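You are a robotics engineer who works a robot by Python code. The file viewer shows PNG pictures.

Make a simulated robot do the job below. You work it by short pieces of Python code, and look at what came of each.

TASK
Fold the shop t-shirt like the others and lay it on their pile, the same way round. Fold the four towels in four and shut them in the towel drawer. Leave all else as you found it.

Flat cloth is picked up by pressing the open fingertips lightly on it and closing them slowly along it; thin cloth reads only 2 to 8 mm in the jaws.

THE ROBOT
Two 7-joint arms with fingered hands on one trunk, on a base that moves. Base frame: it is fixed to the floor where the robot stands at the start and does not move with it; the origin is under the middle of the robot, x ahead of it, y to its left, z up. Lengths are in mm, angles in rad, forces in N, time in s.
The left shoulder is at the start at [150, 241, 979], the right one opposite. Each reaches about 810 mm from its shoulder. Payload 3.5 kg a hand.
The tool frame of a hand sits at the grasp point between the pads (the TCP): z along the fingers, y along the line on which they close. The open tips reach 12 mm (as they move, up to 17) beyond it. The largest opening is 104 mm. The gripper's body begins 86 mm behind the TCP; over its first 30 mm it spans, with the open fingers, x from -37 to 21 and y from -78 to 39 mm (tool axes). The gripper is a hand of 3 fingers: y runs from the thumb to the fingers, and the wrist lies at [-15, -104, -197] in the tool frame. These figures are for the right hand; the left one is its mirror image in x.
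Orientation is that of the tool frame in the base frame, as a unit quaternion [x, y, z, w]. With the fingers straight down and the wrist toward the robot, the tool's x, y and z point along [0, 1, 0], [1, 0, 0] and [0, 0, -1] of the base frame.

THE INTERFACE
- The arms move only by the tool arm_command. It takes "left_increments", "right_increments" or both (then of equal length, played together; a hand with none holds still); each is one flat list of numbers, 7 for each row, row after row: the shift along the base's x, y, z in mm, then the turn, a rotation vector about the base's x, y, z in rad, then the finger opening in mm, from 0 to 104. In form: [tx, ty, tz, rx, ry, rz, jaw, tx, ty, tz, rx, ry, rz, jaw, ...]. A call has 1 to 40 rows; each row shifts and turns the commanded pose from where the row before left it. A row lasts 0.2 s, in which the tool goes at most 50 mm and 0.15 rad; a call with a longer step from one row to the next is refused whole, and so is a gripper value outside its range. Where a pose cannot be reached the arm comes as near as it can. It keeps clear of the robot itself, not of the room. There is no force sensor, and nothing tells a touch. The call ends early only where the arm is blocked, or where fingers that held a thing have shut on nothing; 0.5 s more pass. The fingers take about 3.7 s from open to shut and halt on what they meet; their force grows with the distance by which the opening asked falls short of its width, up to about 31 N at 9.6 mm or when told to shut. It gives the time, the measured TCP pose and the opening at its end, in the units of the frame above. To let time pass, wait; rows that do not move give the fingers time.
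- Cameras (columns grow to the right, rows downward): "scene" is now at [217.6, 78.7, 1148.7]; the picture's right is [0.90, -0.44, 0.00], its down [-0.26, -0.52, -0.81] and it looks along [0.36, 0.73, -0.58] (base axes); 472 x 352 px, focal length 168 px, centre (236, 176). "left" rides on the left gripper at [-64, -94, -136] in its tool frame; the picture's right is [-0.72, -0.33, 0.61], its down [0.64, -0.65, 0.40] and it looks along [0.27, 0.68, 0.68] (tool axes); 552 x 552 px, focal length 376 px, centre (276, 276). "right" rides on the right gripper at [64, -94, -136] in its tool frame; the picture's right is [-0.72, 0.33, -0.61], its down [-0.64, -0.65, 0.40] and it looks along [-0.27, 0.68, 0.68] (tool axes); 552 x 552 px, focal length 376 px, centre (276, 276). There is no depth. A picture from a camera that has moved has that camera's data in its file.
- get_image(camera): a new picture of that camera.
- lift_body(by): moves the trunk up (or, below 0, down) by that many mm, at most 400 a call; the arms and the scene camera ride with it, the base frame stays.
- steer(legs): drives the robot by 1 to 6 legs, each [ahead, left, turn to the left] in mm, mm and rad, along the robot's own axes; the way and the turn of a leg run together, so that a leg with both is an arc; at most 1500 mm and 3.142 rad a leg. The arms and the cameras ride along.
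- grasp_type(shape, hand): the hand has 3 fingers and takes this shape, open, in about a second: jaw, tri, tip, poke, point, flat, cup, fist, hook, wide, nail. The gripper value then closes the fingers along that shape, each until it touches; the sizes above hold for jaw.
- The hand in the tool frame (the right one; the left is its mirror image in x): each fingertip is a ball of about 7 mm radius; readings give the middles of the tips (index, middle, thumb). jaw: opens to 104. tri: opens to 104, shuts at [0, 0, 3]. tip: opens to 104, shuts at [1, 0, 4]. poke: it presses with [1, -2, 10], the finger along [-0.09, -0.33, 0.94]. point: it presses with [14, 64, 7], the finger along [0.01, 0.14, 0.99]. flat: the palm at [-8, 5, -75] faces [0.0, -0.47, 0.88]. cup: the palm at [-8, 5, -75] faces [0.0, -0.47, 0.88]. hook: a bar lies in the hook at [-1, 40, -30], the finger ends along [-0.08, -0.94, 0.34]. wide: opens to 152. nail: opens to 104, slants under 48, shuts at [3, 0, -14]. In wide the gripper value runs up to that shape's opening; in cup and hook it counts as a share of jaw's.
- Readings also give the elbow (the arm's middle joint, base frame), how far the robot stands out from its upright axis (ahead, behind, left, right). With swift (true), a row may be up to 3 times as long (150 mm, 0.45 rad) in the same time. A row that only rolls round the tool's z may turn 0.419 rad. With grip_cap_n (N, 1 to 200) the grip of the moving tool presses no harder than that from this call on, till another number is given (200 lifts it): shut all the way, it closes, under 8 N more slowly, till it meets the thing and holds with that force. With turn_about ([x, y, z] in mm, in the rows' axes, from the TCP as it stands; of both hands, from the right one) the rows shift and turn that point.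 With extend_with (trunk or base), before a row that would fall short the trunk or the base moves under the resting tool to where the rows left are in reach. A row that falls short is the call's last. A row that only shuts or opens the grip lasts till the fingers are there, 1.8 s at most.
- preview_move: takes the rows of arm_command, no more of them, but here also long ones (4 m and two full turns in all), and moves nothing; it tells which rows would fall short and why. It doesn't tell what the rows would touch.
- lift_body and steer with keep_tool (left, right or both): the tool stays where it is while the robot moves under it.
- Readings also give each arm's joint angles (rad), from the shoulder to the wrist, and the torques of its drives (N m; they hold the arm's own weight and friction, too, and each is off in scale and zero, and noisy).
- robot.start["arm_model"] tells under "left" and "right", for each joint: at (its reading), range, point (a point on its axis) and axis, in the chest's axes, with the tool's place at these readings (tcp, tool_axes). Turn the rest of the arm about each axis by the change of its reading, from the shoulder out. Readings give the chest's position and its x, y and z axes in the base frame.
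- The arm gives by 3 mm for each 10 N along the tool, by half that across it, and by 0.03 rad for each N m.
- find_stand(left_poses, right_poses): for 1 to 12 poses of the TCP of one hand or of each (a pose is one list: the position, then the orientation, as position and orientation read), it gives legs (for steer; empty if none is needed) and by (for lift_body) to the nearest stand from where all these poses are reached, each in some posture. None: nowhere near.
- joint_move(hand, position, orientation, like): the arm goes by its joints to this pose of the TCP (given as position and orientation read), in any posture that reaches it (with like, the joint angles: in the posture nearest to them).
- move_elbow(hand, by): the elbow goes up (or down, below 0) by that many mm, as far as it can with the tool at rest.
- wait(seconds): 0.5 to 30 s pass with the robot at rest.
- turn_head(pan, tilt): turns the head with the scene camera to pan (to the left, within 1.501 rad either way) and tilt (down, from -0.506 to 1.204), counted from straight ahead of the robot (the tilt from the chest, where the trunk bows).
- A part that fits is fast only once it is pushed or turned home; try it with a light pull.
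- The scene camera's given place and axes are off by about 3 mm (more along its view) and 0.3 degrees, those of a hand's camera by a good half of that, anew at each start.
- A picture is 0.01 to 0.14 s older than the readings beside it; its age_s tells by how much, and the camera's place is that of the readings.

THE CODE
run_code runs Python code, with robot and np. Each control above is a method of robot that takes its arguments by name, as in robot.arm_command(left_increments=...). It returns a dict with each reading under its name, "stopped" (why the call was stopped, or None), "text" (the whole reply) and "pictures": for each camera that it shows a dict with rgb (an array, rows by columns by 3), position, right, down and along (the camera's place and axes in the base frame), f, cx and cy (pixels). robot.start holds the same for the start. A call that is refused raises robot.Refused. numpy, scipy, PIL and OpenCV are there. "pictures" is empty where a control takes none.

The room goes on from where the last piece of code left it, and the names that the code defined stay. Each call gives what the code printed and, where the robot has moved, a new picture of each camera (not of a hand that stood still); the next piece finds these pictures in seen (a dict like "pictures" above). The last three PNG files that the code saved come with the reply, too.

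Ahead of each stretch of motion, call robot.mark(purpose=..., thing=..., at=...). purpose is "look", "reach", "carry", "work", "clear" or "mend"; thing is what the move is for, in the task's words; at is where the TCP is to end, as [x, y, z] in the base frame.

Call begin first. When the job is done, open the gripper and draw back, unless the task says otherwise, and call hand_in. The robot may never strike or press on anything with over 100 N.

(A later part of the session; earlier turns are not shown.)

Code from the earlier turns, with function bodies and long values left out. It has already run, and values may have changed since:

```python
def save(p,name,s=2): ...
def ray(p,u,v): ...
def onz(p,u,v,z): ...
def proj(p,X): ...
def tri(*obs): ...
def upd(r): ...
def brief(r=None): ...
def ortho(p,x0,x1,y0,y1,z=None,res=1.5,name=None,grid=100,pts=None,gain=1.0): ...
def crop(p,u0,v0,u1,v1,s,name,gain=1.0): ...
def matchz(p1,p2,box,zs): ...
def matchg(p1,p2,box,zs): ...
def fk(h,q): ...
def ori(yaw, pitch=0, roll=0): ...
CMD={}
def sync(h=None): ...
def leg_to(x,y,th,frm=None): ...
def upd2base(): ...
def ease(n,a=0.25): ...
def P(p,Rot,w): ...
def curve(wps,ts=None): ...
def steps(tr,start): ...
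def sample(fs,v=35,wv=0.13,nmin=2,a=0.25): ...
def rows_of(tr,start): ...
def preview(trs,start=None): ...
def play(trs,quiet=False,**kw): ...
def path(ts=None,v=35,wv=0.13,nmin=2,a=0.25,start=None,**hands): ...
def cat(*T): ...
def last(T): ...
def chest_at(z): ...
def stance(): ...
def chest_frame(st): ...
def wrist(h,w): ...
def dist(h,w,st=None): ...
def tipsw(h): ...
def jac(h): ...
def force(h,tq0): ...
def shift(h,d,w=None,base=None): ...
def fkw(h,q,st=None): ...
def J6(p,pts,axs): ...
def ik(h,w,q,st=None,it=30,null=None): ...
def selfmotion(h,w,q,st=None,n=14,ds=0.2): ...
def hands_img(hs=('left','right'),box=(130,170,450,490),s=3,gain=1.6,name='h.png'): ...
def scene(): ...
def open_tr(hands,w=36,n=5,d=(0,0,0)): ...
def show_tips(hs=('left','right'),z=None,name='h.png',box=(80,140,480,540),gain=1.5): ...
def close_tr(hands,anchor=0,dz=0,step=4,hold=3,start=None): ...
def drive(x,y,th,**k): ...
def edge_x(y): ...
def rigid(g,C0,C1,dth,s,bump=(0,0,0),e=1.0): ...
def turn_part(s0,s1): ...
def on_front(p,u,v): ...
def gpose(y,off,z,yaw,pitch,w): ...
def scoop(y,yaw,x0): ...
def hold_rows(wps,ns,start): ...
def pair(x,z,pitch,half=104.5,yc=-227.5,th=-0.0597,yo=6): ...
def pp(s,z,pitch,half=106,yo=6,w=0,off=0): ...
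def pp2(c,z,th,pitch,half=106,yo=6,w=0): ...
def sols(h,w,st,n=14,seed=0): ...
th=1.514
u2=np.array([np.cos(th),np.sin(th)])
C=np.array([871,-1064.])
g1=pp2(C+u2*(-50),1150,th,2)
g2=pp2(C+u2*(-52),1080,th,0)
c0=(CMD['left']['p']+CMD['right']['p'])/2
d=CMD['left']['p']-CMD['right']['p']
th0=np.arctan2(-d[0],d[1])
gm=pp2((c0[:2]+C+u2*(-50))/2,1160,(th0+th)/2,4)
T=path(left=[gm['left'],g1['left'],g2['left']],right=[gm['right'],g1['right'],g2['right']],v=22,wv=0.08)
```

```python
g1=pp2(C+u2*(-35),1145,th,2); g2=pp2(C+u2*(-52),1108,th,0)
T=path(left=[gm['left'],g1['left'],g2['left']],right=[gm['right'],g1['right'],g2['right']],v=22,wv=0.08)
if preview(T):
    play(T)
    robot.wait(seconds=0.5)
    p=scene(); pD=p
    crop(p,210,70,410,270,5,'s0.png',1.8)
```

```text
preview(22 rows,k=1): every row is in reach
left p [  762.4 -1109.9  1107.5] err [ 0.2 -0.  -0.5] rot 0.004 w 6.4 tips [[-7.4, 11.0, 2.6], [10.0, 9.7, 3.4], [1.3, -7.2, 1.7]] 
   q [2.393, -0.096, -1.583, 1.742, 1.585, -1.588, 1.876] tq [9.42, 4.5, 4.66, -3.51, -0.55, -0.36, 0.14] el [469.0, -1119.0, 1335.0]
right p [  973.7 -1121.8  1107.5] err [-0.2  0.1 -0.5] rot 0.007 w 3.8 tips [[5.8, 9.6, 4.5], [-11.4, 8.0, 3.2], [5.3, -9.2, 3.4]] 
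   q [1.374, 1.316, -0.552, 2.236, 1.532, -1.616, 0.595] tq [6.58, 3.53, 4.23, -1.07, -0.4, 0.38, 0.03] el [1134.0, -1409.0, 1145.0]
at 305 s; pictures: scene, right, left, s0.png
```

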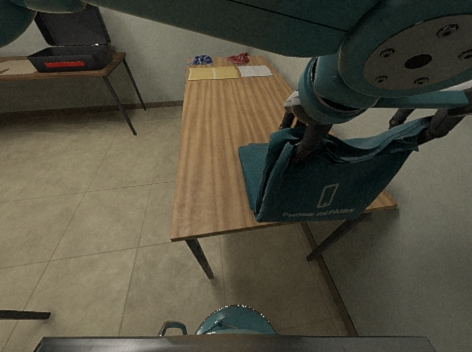

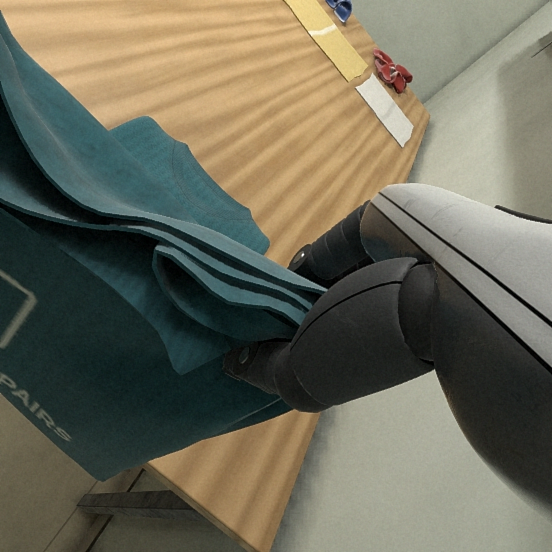

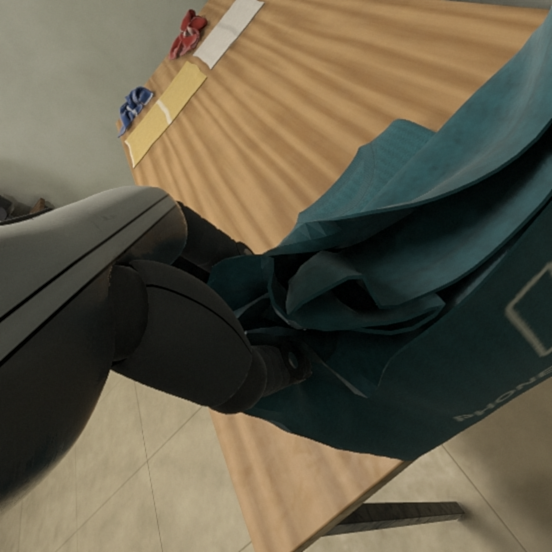

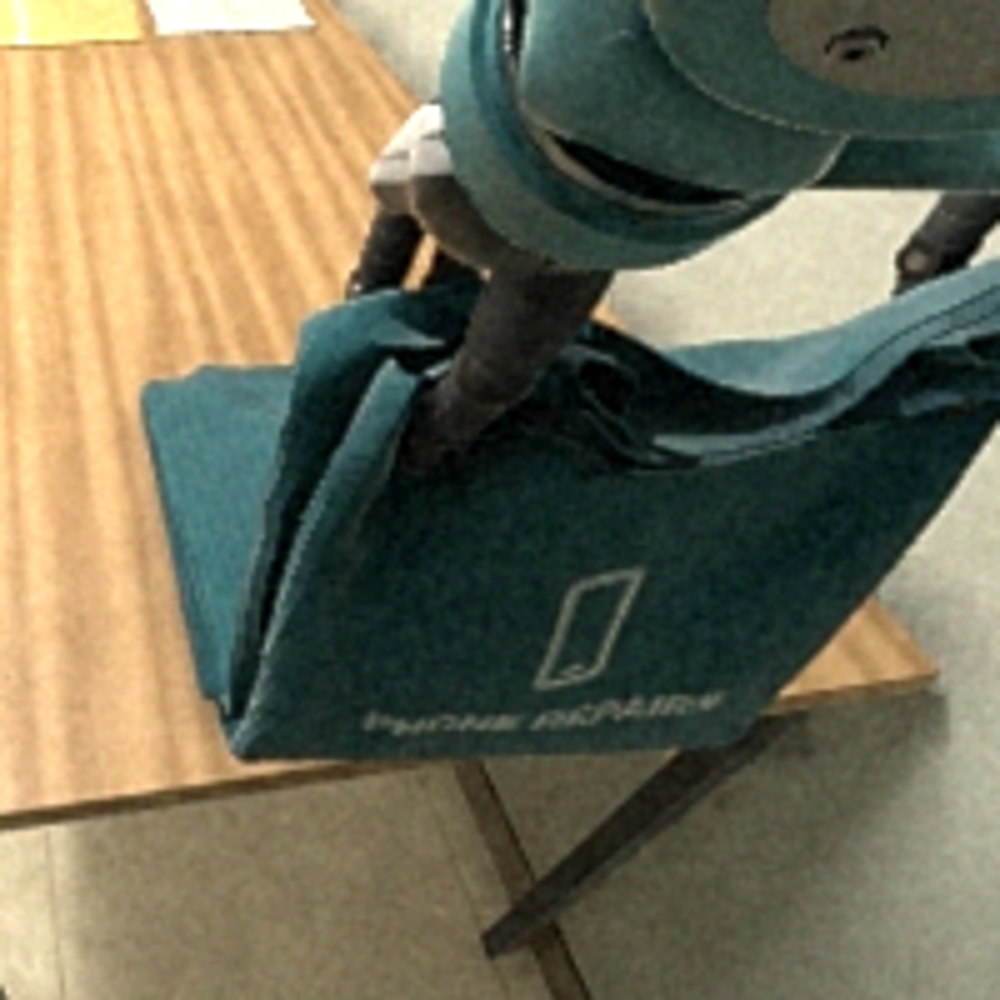

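```python
L=seen['left']; Rr=seen['right']
crop(pD,238,175,288,230,18,'s0.png',2.2)
BL=tri((pD,210+238/5,70+757/5),(L,412,460)); print(BL)
BR=tri((pD,210+738/5,70+742/5),(Rr,104,481)); print(BR)
B=BL[0]; nb=np.array([np.cos(th),np.sin(th),0])
for d,dz in [(0,0),(20,0),(45,0),(45,-20),(70,0),(20,-20),(20,-40),(35,-35)]:
    uv=proj(pD,B+nb*d+[0,0,dz]); print(d,dz,(np.array(uv)[:2]-[238,175])*18)
print('pile corner',(np.array(proj(pD,np.array([730,-1050,835.])))[:2]-[238,175])*18,(np.array(proj(pD,np.array([730,-1050,803.])))[:2]-[238,175])*18)
```

```text
(array([  718.3, -1114.3,   881.8]), [array([0.3, 0.5]), array([-1.9, -1.1])])
(array([ 1003. , -1156.8,   867.4]), [array([-0.2, -0.2]), array([-0.3,  0.8])])
0 0 [358.555 845.292]
20 0 [327.671 726.824]
45 0 [291.386 587.638]
45 -20 [281.591 650.131]
70 0 [257.446 457.444]
20 -20 [316.426 787.106]
20 -40 [305.855 843.771]
35 -35 [287.887 747.689]
pile corner [288.937 621.326] [274.99 709.53]
at 305 s; pictures: s0.png
```

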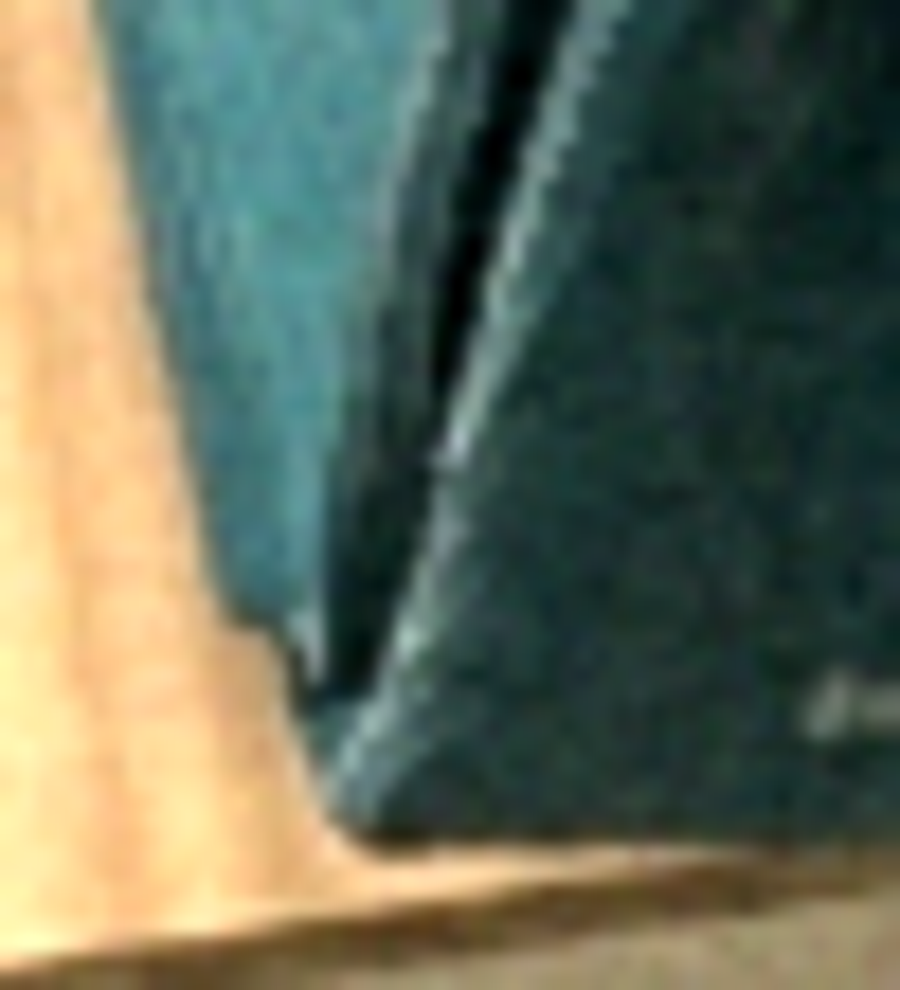

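```python
robot.mark(purpose="carry", thing="folded t-shirt onto its pile", at=[886,-790,862])
ga=pp2(C+u2*(-50),1070,th,0); gb=pp2(C+u2*(-30),1064,th,0); gc=pp2(C+u2*(5),1066,th,0)
T=path(left=[ga['left'],gb['left'],gc['left']],right=[ga['right'],gb['right'],gc['right']],v=14,wv=0.08)
if preview(T):
    play(T)
    p=scene()
    crop(p,210,70,410,270,4,'s0.png',1.8)
    st=stance()
    drive(st[0]+u2[0]*122,st[1]+u2[1]*122,st[2])
    p=scene(); pE=p
    crop(p,210,100,410,300,5,'s1.png',1.8)
```

```text
preview(11 rows,k=1): every row is in reach
left p [  765.6 -1052.9  1065.4] err [ 0.1  0.1 -0.6] rot 0.004 w 6.4 tips [[-5.6, 10.8, 2.6], [10.0, 9.7, 3.4], [1.3, -7.2, 1.7]] 
   q [2.192, -0.058, -1.625, 1.686, 1.381, -1.585, 1.789] tq [11.7, 2.88, 5.13, -2.41, -0.63, -0.26, 0.17] el [464.0, -1084.0, 1285.0]
right p [  976.8 -1065.2  1065.3] err [-0.3 -0.2 -0.7] rot 0.007 w 3.8 tips [[5.8, 9.6, 4.5], [-11.4, 8.0, 3.2], [5.3, -9.2, 3.4]] 
   q [1.304, 1.182, -0.649, 2.122, 1.333, -1.552, 0.546] tq [7.61, 4.54, 4.92, 0.25, -0.47, 0.45, 0.09] el [1126.0, -1372.0, 1121.0]
left [ 771.9 -931.9 1065.4] [ 0.079  0.997  0.    -0.002] w 6.3 q [2.194, -0.058, -1.625, 1.686, 1.381, -1.585, 1.789] el [471.0, -964.0, 1285.0]
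right [ 983.1 -943.7 1065.2] [-0.024  1.     0.001  0.003] w 3.8 q [1.304, 1.182, -0.649, 2.124, 1.333, -1.55, 0.546] el [1133.0, -1251.0, 1121.0]
base [585.7, -1344.9, 1.366] chest [  600.7 -1287.6  1158.5] t 309.7
stance [  588.066 -1346.862     1.361  1158.5  ]
at 310 s; pictures: scene, right, left, s0.png, s1.png
```

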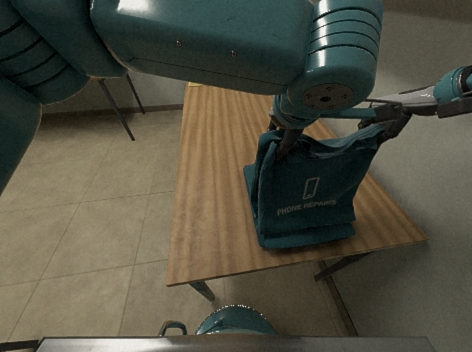

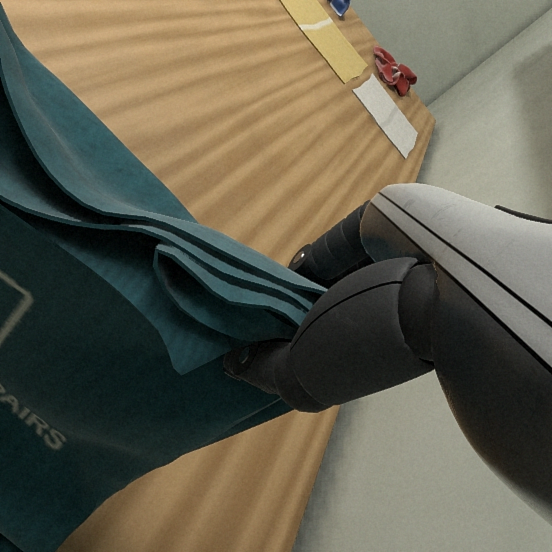

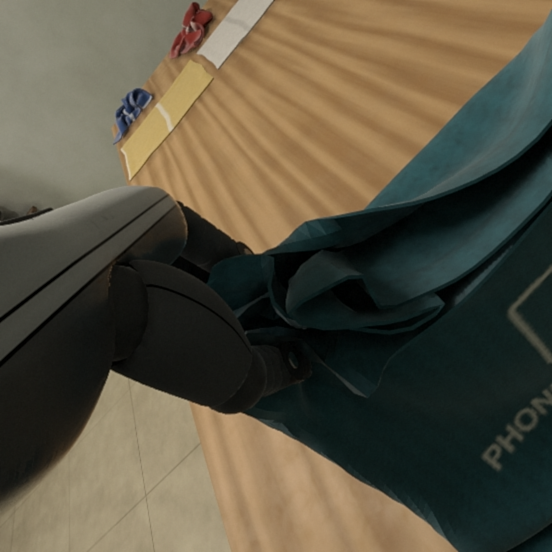

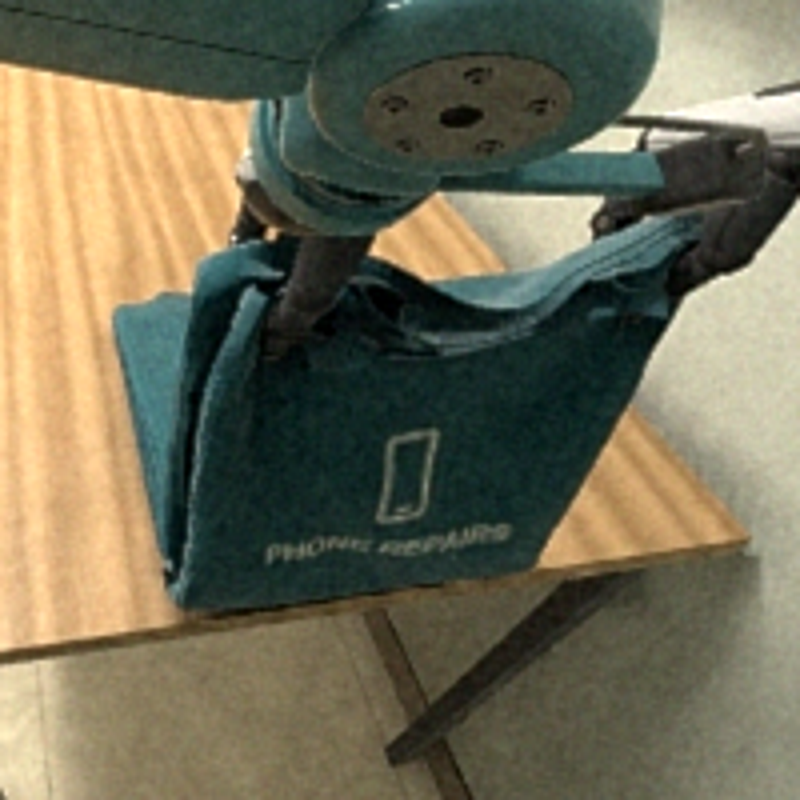

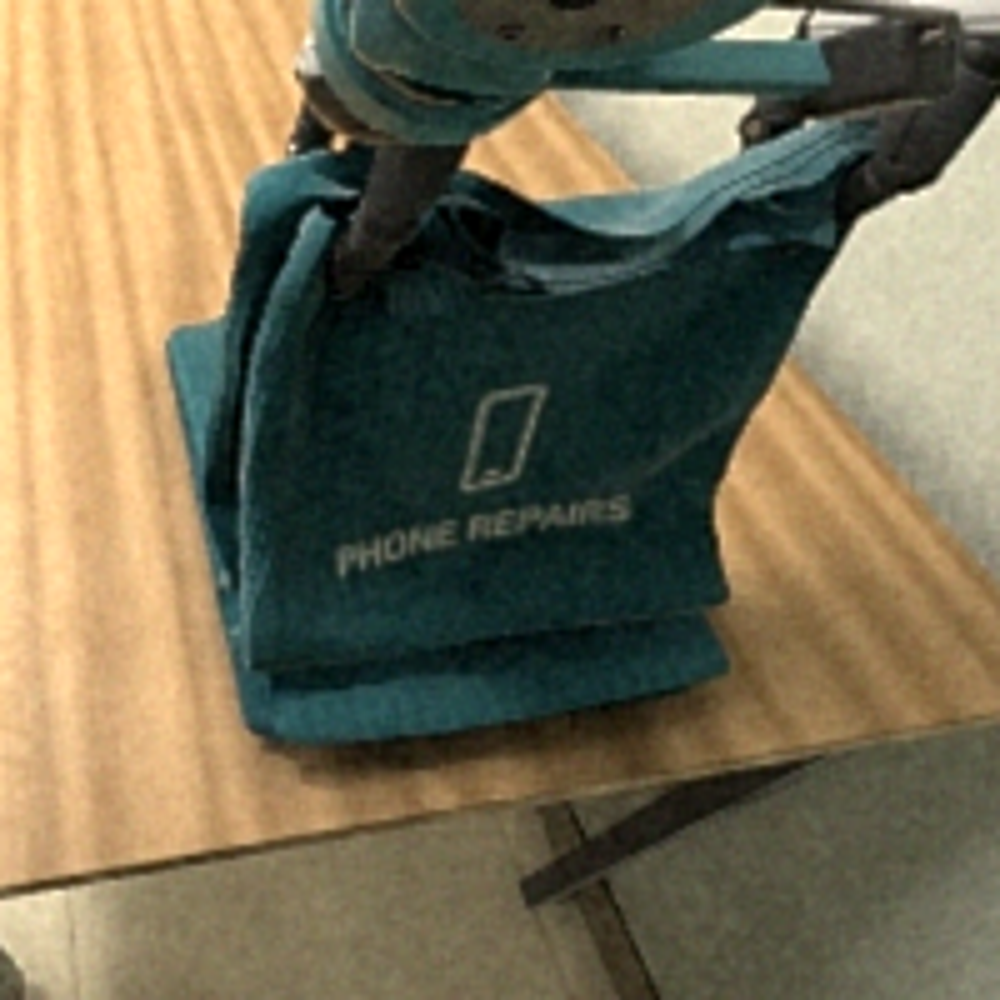

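```python
crop(pE,240,190,300,260,14,'s0.png',2.5)
crop(pE,315,185,375,255,14,'s1.png',2.5)
ortho(pE,650,1100,-1150,-700,z=838,res=0.6,name='o.png',grid=50,gain=1.8)
L=seen['left']; Rr=seen['right']
```

```text
at 310 s; pictures: s0.png, s1.png, o.png
```

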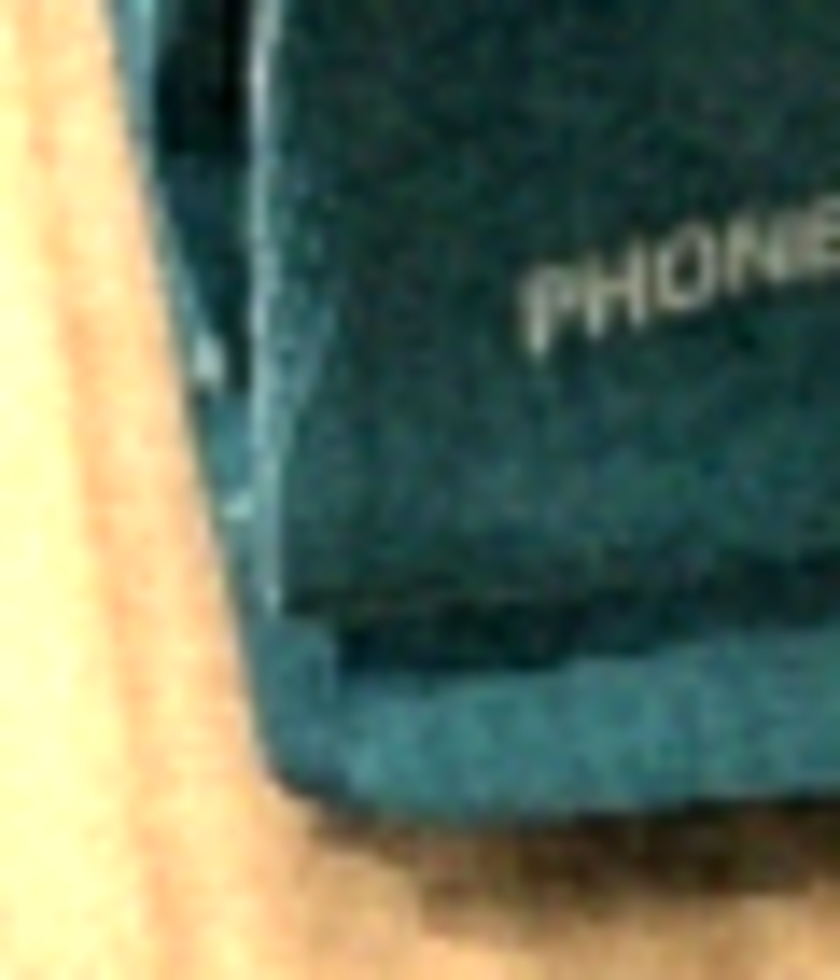

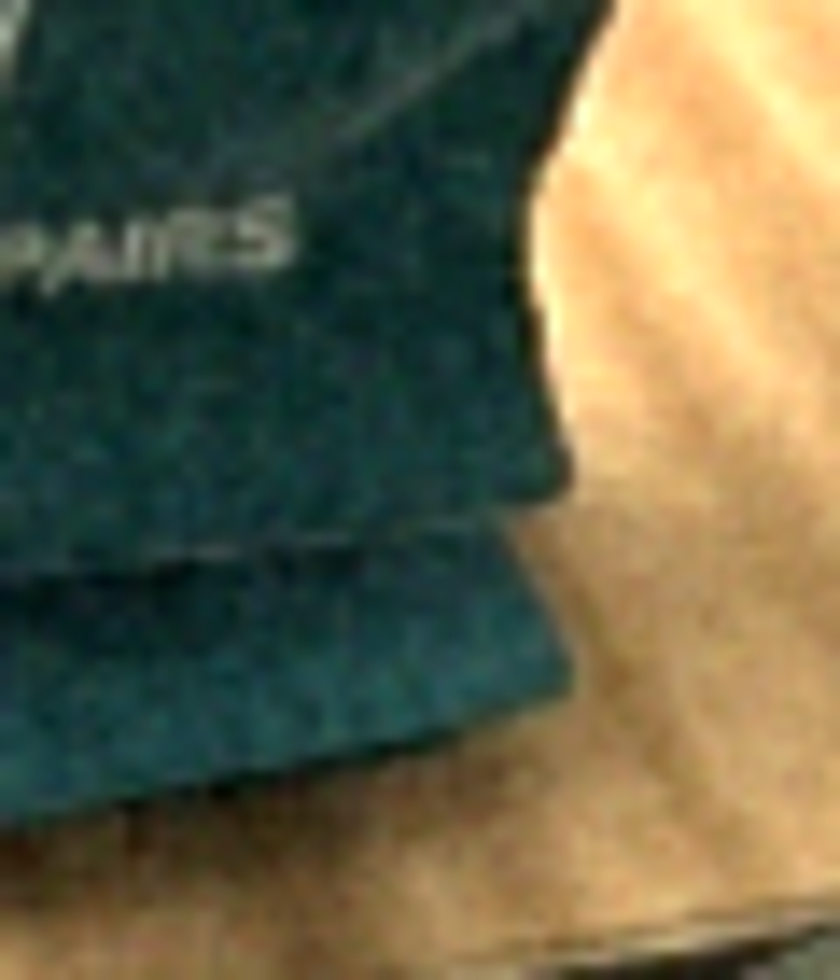

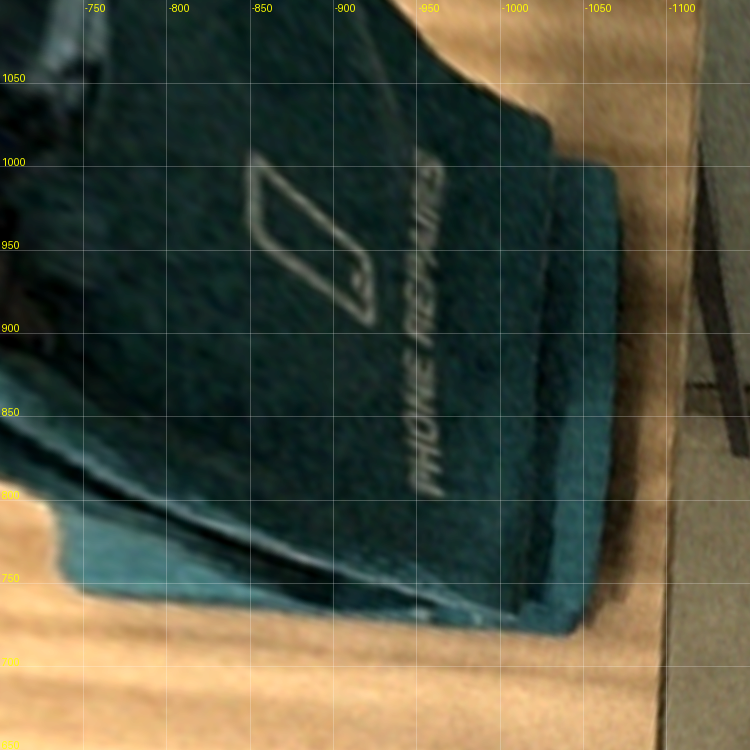

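```python
robot.mark(purpose="mend", thing="folded t-shirt: untuck its curled end", at=[868,-1112,1062])
g=pp2(C+u2*(100),1112,th,0)
T=path(left=[g['left']],right=[g['right']],v=16,wv=0.08)
assert preview(T)
play(T,quiet=True)
st=stance()
drive(st[0]-u2[0]*120,st[1]-u2[1]*120,1.36)
ga=pp2(C+u2*(-48),1108,th,0); gb=pp2(C+u2*(-52),1075,th,0); gc=pp2(C+u2*(-40),1058,th,0); gd=pp2(C+u2*(5),1054,th,0); ge=pp2(C+u2*(65),1042,th,0)
T=path(left=[x['left'] for x in (ga,gb)],right=[x['right'] for x in (ga,gb)],v=14,wv=0.08)
assert preview(T)
play(T)
p=scene(); pF=p
crop(p,220,120,400,260,5,'s0.png',1.8)
crop(p,238,180,288,235,18,'s1.png',2.2)
```

```text
preview(5 rows,k=1): every row is in reach
left [  764.3 -1078.3  1112.7] [ 0.08   0.997  0.001 -0.002] w 6.3 q [2.272, -0.072, -1.522, 1.672, 1.47, -1.672, 1.777] el [466.0, -1097.0, 1308.0]
right [  975.7 -1090.7  1112.2] [-0.024  1.     0.001 -0.002] w 3.8 q [1.414, 1.194, -0.585, 2.131, 1.457, -1.676, 0.564] el [1128.0, -1372.0, 1137.0]
base [581.2, -1465.7, 1.364] chest [  593.7 -1407.3  1158.6] t 313.3
stance [  580.984 -1466.502     1.359  1158.6  ]
preview(7 rows,k=1): every row is in reach
left p [  762.6 -1110.1  1074.7] err [ 0.4 -0.2 -0.3] rot 0.004 w 6.3 tips [[-5.6, 10.8, 2.6], [10.0, 9.7, 3.4], [1.3, -7.2, 1.7]] 
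   q [2.295, -0.11, -1.593, 1.794, 1.491, -1.611, 1.944] tq [10.0, 3.99, 4.84, -2.85, -0.56, -0.36, 0.15] el [476.0, -1104.0, 1311.0]
right p [  974.  -1122.5  1074.7] err [ 0.1 -0.6 -0.3] rot 0.004 w 3.8 tips [[5.8, 9.6, 4.5], [-11.4, 8.0, 3.2], [5.3, -9.2, 3.4]] 
   q [1.241, 1.398, -0.553, 2.295, 1.494, -1.484, 0.597] tq [5.13, 4.18, 4.45, -1.27, -0.55, 0.46, 0.03] el [1136.0, -1432.0, 1145.0]
at 315 s; pictures: scene, right, left, s0.png, s1.png
```

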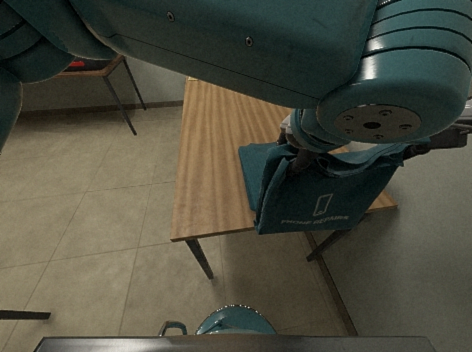

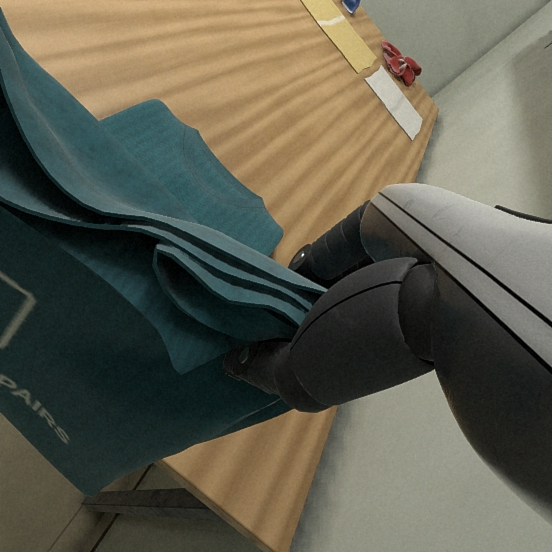

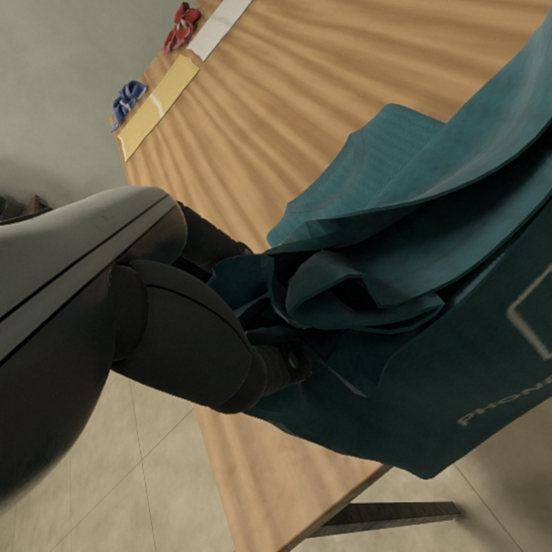

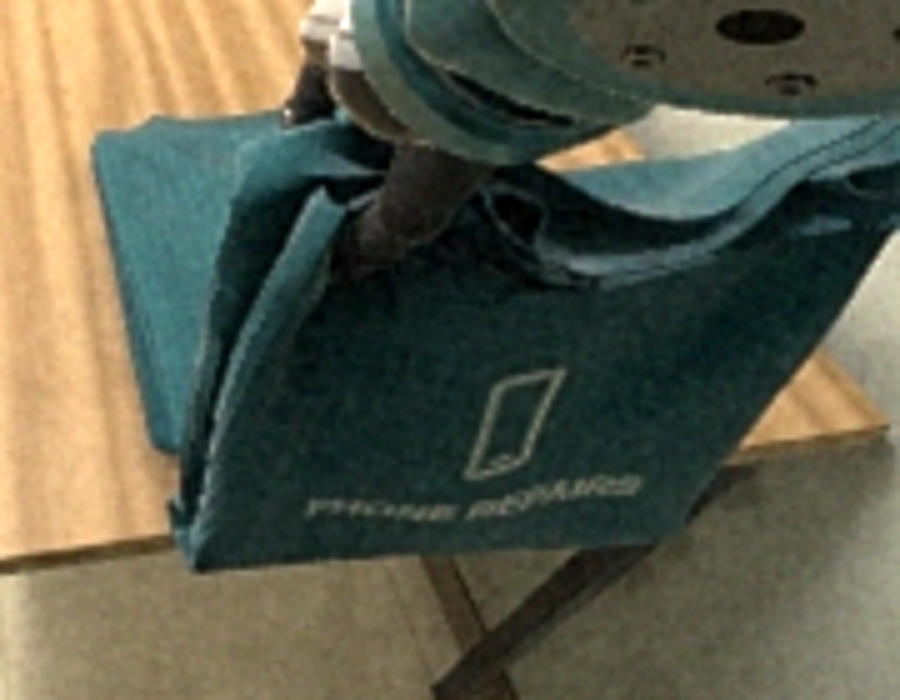

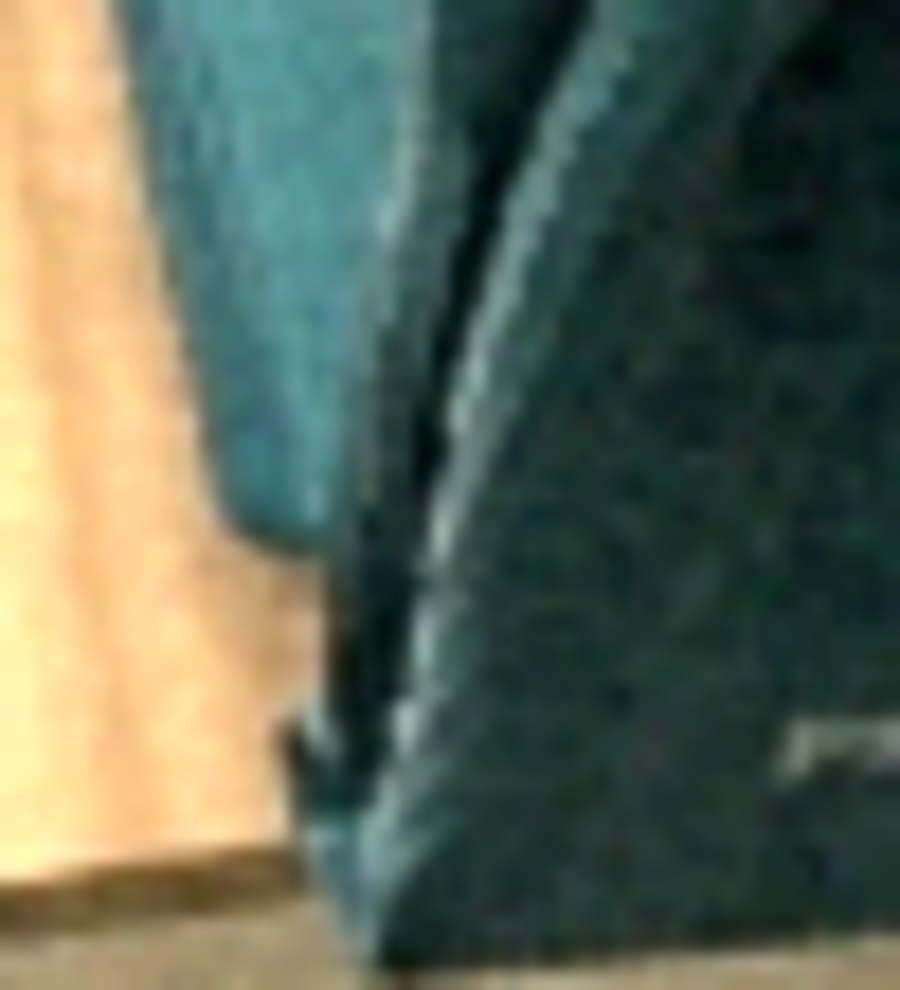

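```python
L=seen['left']; Rr=seen['right']
BL=tri((pF,238+378/18,180+968/18),(L,428,478)); print(BL)
BR=tri((pF,220+655/5,120+543/5),(Rr,88,495)); print(BR)
B=BL[0]
for d,dz in [(0,0),(45,0),(45,-10),(45,-20),(55,-20),(35,0)]:
    uv=proj(pF,B+nb*d+[0,0,dz]); print(d,dz,(np.array(uv)[:2]-[238,180])*18)
for s,z,pi in [(60,1025,0),(110,990,0),(150,955,0),(190,915,0),(225,872,0),(240,862,0),(240,862,10)]:
    g=pp2(C+u2*s,z,th,pi); print(s,z,[round(dist(h,g[h])) for h in g])
```

```text
(array([  719.5, -1132.5,   845.8]), [array([0.1, 0.2]), array([-0.8, -0.6])])
(array([ 1000.3, -1168.4,   823.4]), [array([0.5, 0.5]), array([ 1.1, -2.5])])
0 0 [380.555 972.192]
45 0 [314.233 709.651]
45 -10 [309.072 737.315]
45 -20 [304.061 764.175]
55 -20 [290.879 710.814]
35 0 [328.294 765.314]
60 1025 [449, 372]
110 990 [476, 413]
150 955 [502, 449]
190 915 [533, 489]
225 872 [564, 528]
240 862 [577, 544]
240 862 [554, 519]
at 315 s; pictures: none, as the robot has not moved
```

```python
robot.mark(purpose="carry", thing="folded t-shirt onto its pile", at=[886,-800,862])
W=[pp2(C+u2*s,z,th,0) for s,z in [(-15,1072),(20,1063),(60,1042),(110,998),(155,955)]]
T=path(left=[x['left'] for x in W],right=[x['right'] for x in W],v=16,wv=0.08)
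assert preview(T)
play(T)
p=scene(); pG=p
crop(p,220,120,400,260,5,'s0.png',1.8)
crop(p,235,165,285,220,18,'s1.png',2.2)
```

```text
preview(29 rows,k=1): every row is in reach
left p [ 774.2 -903.5  954.5] err [ 0.2 -0.3 -0.5] rot 0.004 w 6.3 tips [[-6.5, 11.1, 4.0], [10.0, 9.7, 3.4], [1.3, -7.2, 1.7]] 
   q [1.758, -0.049, -1.609, 1.237, 0.965, -1.408, 1.398] tq [15.11, 0.41, 4.61, -0.33, -0.73, -0.05, 0.15] el [468.0, -1054.0, 1160.0]
right p [ 985.4 -915.1  954. ] err [-0.2  0.2 -1. ] rot 0.004 w 3.8 tips [[5.8, 9.6, 4.5], [-11.4, 8.0, 3.2], [5.3, -9.2, 3.4]] 
   q [1.248, 0.791, -0.827, 1.553, 1.011, -1.307, 0.3] tq [11.86, 3.13, 4.86, 2.19, -0.3, 0.51, 0.04] el [1072.0, -1276.0, 1066.0]
at 322 s; pictures: scene, right, left, s0.png, s1.png
```

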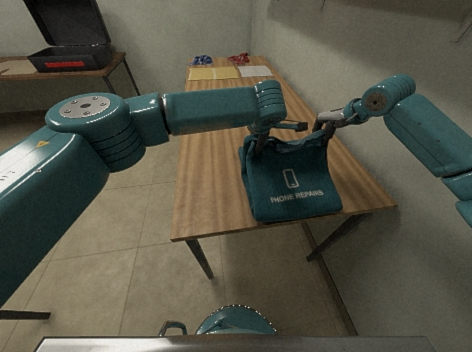

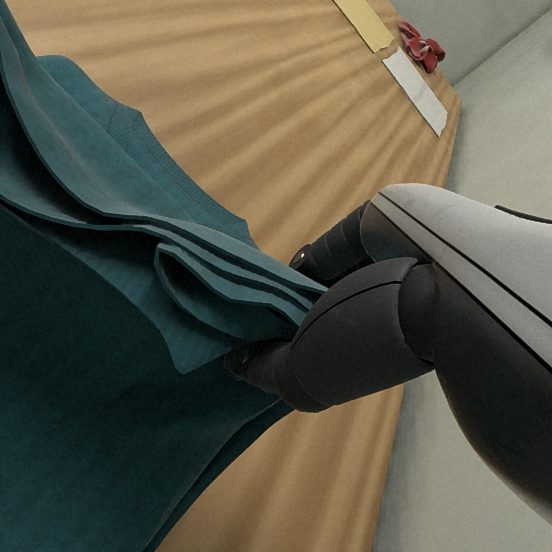

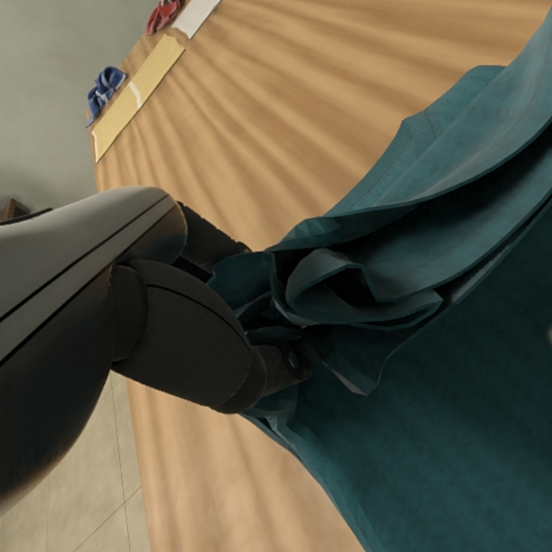

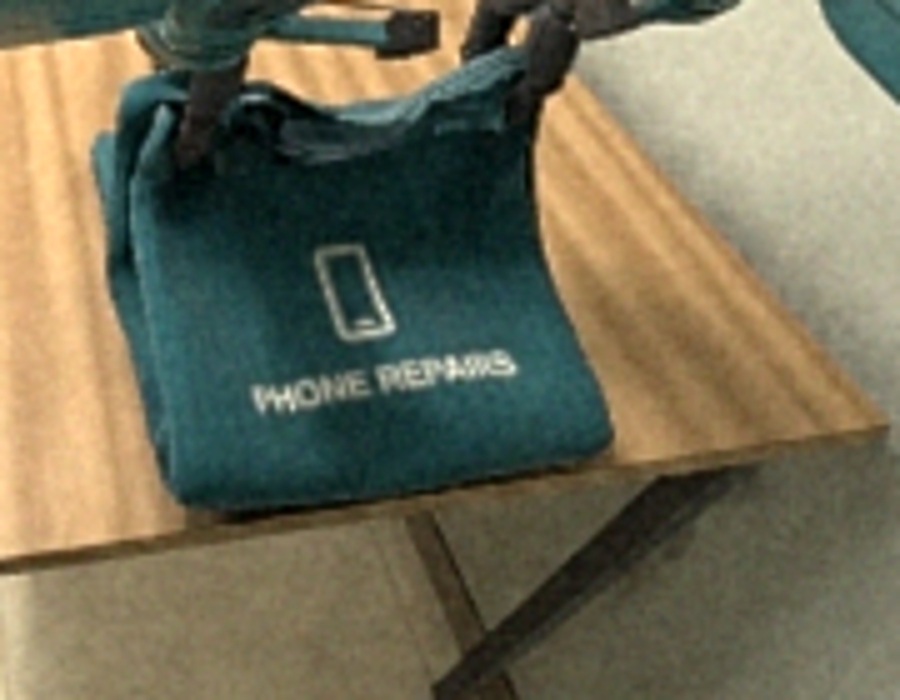

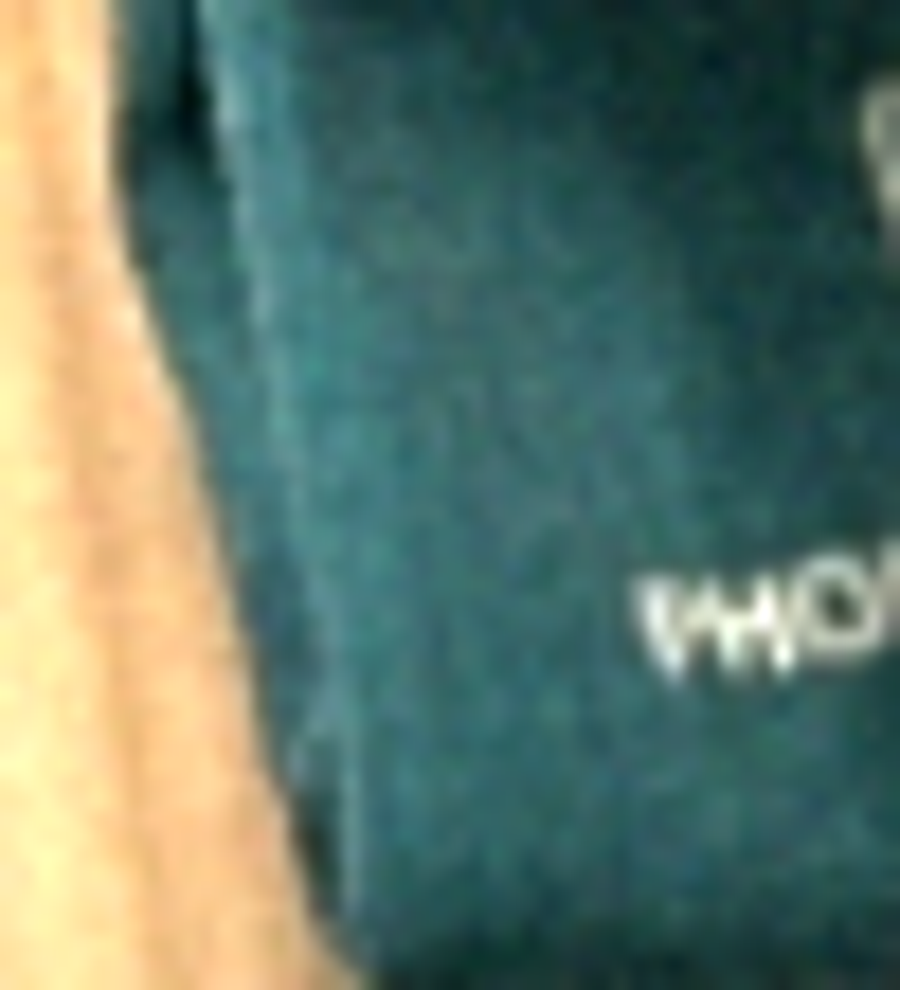

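```python
st=stance()
drive(st[0]+u2[0]*120+25,st[1]+u2[1]*120,1.36,keep_tool='both')
p=scene(); pH=p
crop(p,230,130,410,290,5,'s0.png',1.8)
ortho(p,650,1100,-1170,-700,z=860,res=0.6,name='o.png',grid=50,gain=1.8)
```

```text
left [ 773.3 -903.   954.1] [ 0.079  0.997  0.    -0.002] w 6.3 q [1.758, 0.037, -1.602, 1.782, 0.953, -1.682, 1.77] el [474.0, -926.0, 1160.0]
right [ 984.5 -915.   954.5] [-0.024  1.    -0.002  0.001] w 3.8 q [1.058, 1.117, -0.77, 2.131, 1.049, -1.33, 0.607] el [1148.0, -1246.0, 1077.0]
base [610.9, -1345.0, 1.36] chest [  624.7 -1287.6  1159.1] t 325.3
stance [  612.124 -1346.622     1.361  1159.1  ]
at 325 s; pictures: scene, s0.png, o.png
```

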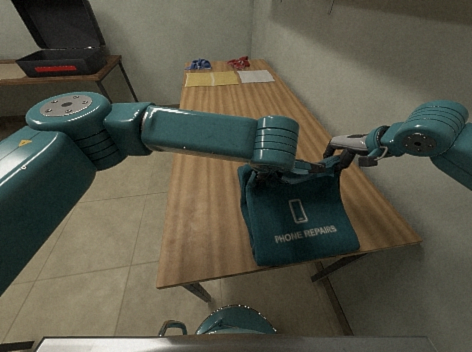

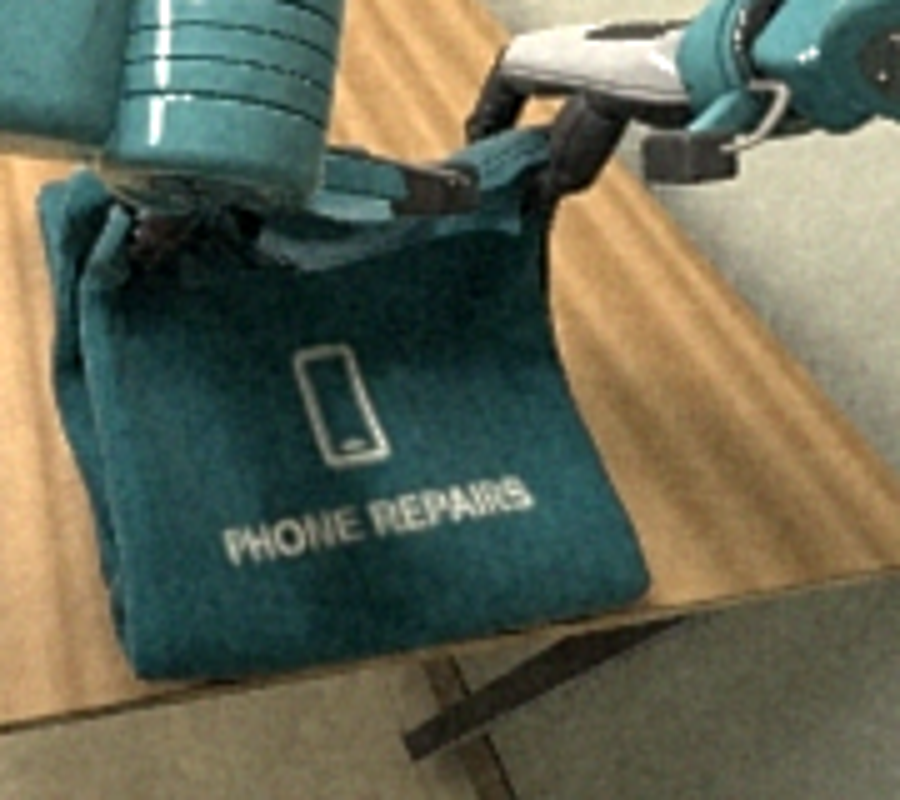

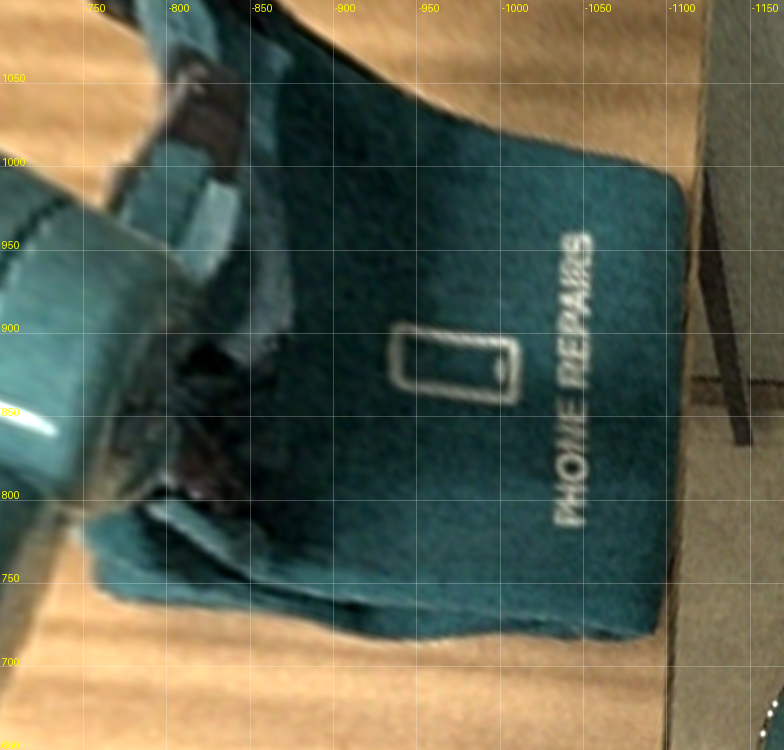

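```python
W=[pp2(C+u2*s,z,th,pi) for s,z,pi in [(190,920,-3),(222,893,-8),(248,884,-12)]]
T=path(left=[x['left'] for x in W],right=[x['right'] for x in W],v=13,wv=0.08)
assert preview(T)
play(T)
p=scene(); pI=p
crop(p,230,130,410,290,5,'s0.png',1.8)
ortho(p,650,1100,-1170,-700,z=860,res=0.6,name='o.png',grid=50,gain=1.8)
```

```text
preview(15 rows,k=1): every row is in reach
left p [ 779.5 -810.5  883.8] err [ 0.3 -0.1 -0.2] rot 0.002 w 6.2 tips [[-6.5, 11.1, 4.0], [10.0, 9.7, 3.4], [1.3, -7.2, 1.7]] 
   q [1.63, 0.003, -1.614, 1.234, 1.059, -1.381, 1.342] tq [14.02, -0.73, 5.26, -0.16, -0.44, -0.11, 0.08] el [483.0, -931.0, 1122.0]
right p [ 990.9 -822.6  883.8] err [-0.  -0.2 -0.2] rot 0.008 w 3.7 tips [[5.8, 9.6, 4.5], [-11.4, 8.0, 3.2], [5.3, -9.2, 3.4]] 
   q [1.194, 0.73, -0.915, 1.513, 0.997, -1.381, 0.339] tq [11.64, 4.07, 5.19, 2.79, -0.26, 0.41, 0.02] el [1089.0, -1147.1, 1047.0]
at 329 s; pictures: scene, right, left, s0.png, o.png
```

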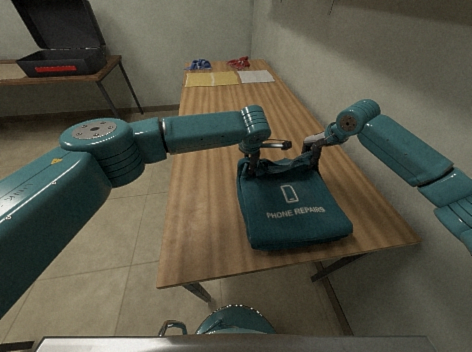

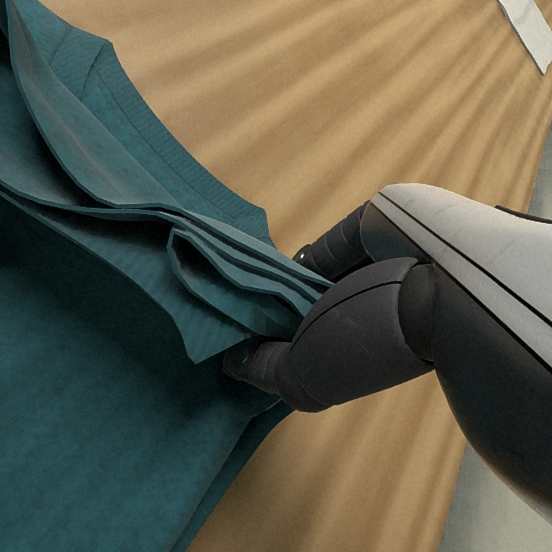

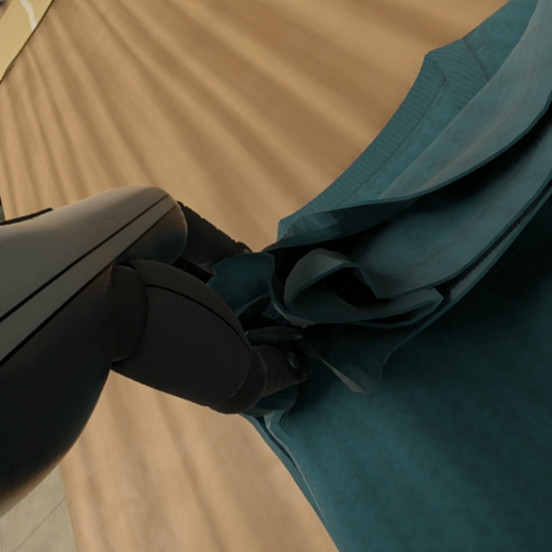

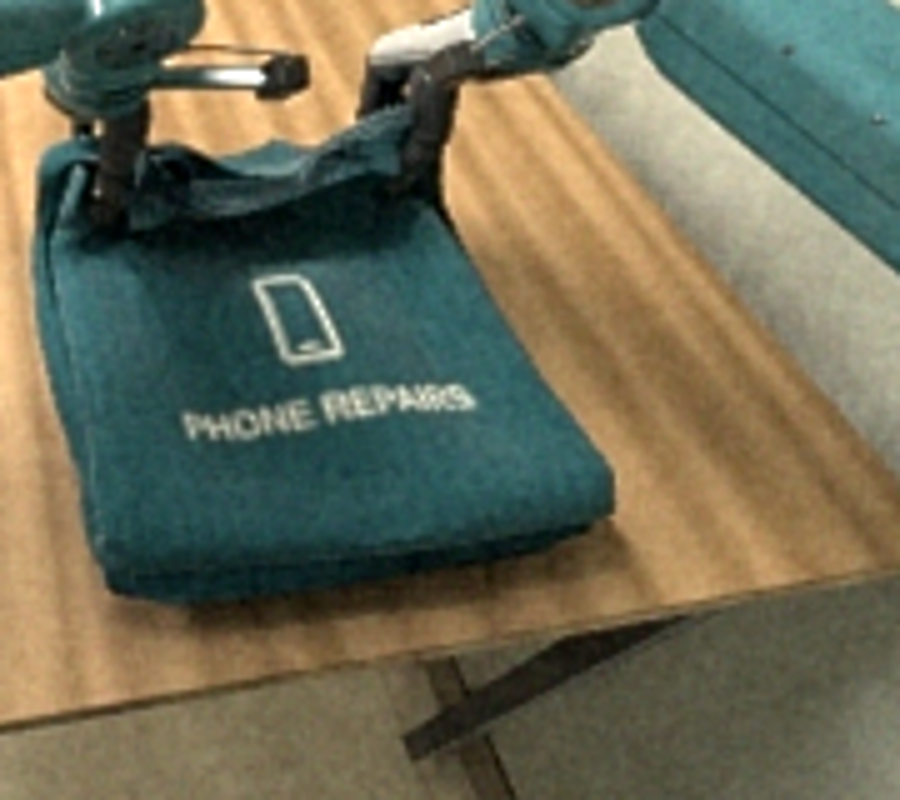

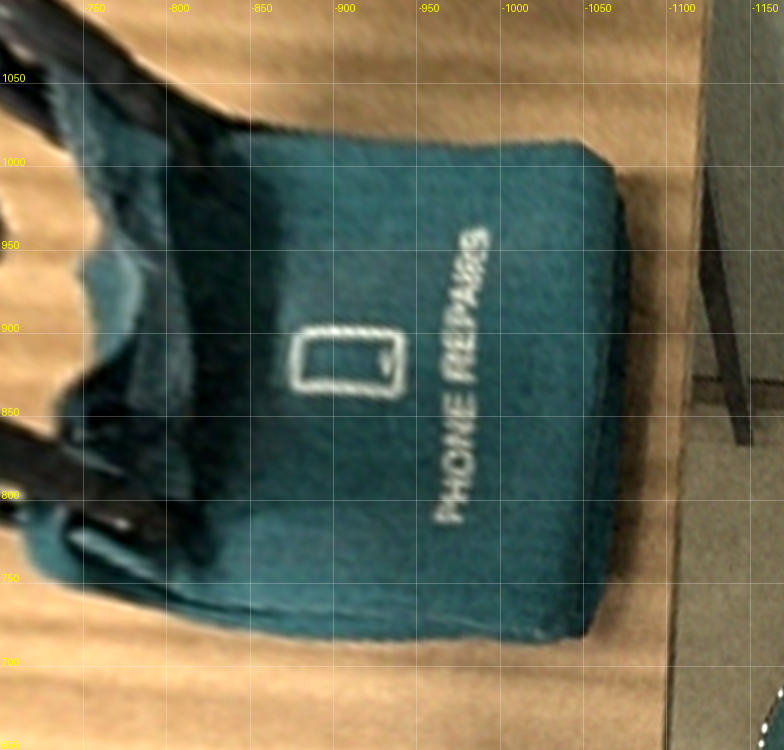

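```python
def thumb_pose(s_th,zb,pitch,w,half=106,yo=6):
    # pair pose that puts the thumb tip's bottom at height zb and at s_th along the pile
    Rr_=ori(np.degrees(th),pitch); t=Rr_.apply([0,-(w/2+8),2.5])
    s=s_th-t[:2]@u2; z=zb+7-t[2]
    f=Rr_.apply([0,(w/2+7),4]); 
    return pp2(C+u2*s,z,th,pitch,half,yo,w),(round(s),round(z),round(s+f[:2]@u2),round(z+f[2]-7))
g0=pp2(C+u2*256,874,th,-30)
print([round(dist(h,g0[h])) for h in g0])
KS=[(247,872,-30,22),(262,873,-22,44),(285,872,-8,66),(312,873,4,84),(335,885,12,90),(335,950,14,90)]
W=[]
for k in KS:
    g,info=thumb_pose(*k); W.append(g); print(k,info,[round(dist(h,g[h])) for h in g])
```

```text
[570, 536]
(247, 872, -30, 22) (265, 872, 278, 852) [577, 545]
(262, 873, -22, 44) (291, 871, 316, 850) [571, 541]
(285, 872, -8, 66) (326, 876, 365, 859) [555, 526]
(312, 873, 4, 84) (362, 886, 411, 878) [549, 523]
(335, 885, 12, 90) (386, 905, 438, 905) [547, 523]
(335, 950, 14, 90) (386, 972, 437, 974) [536, 511]
at 329 s; pictures: none, as the robot has not moved
```

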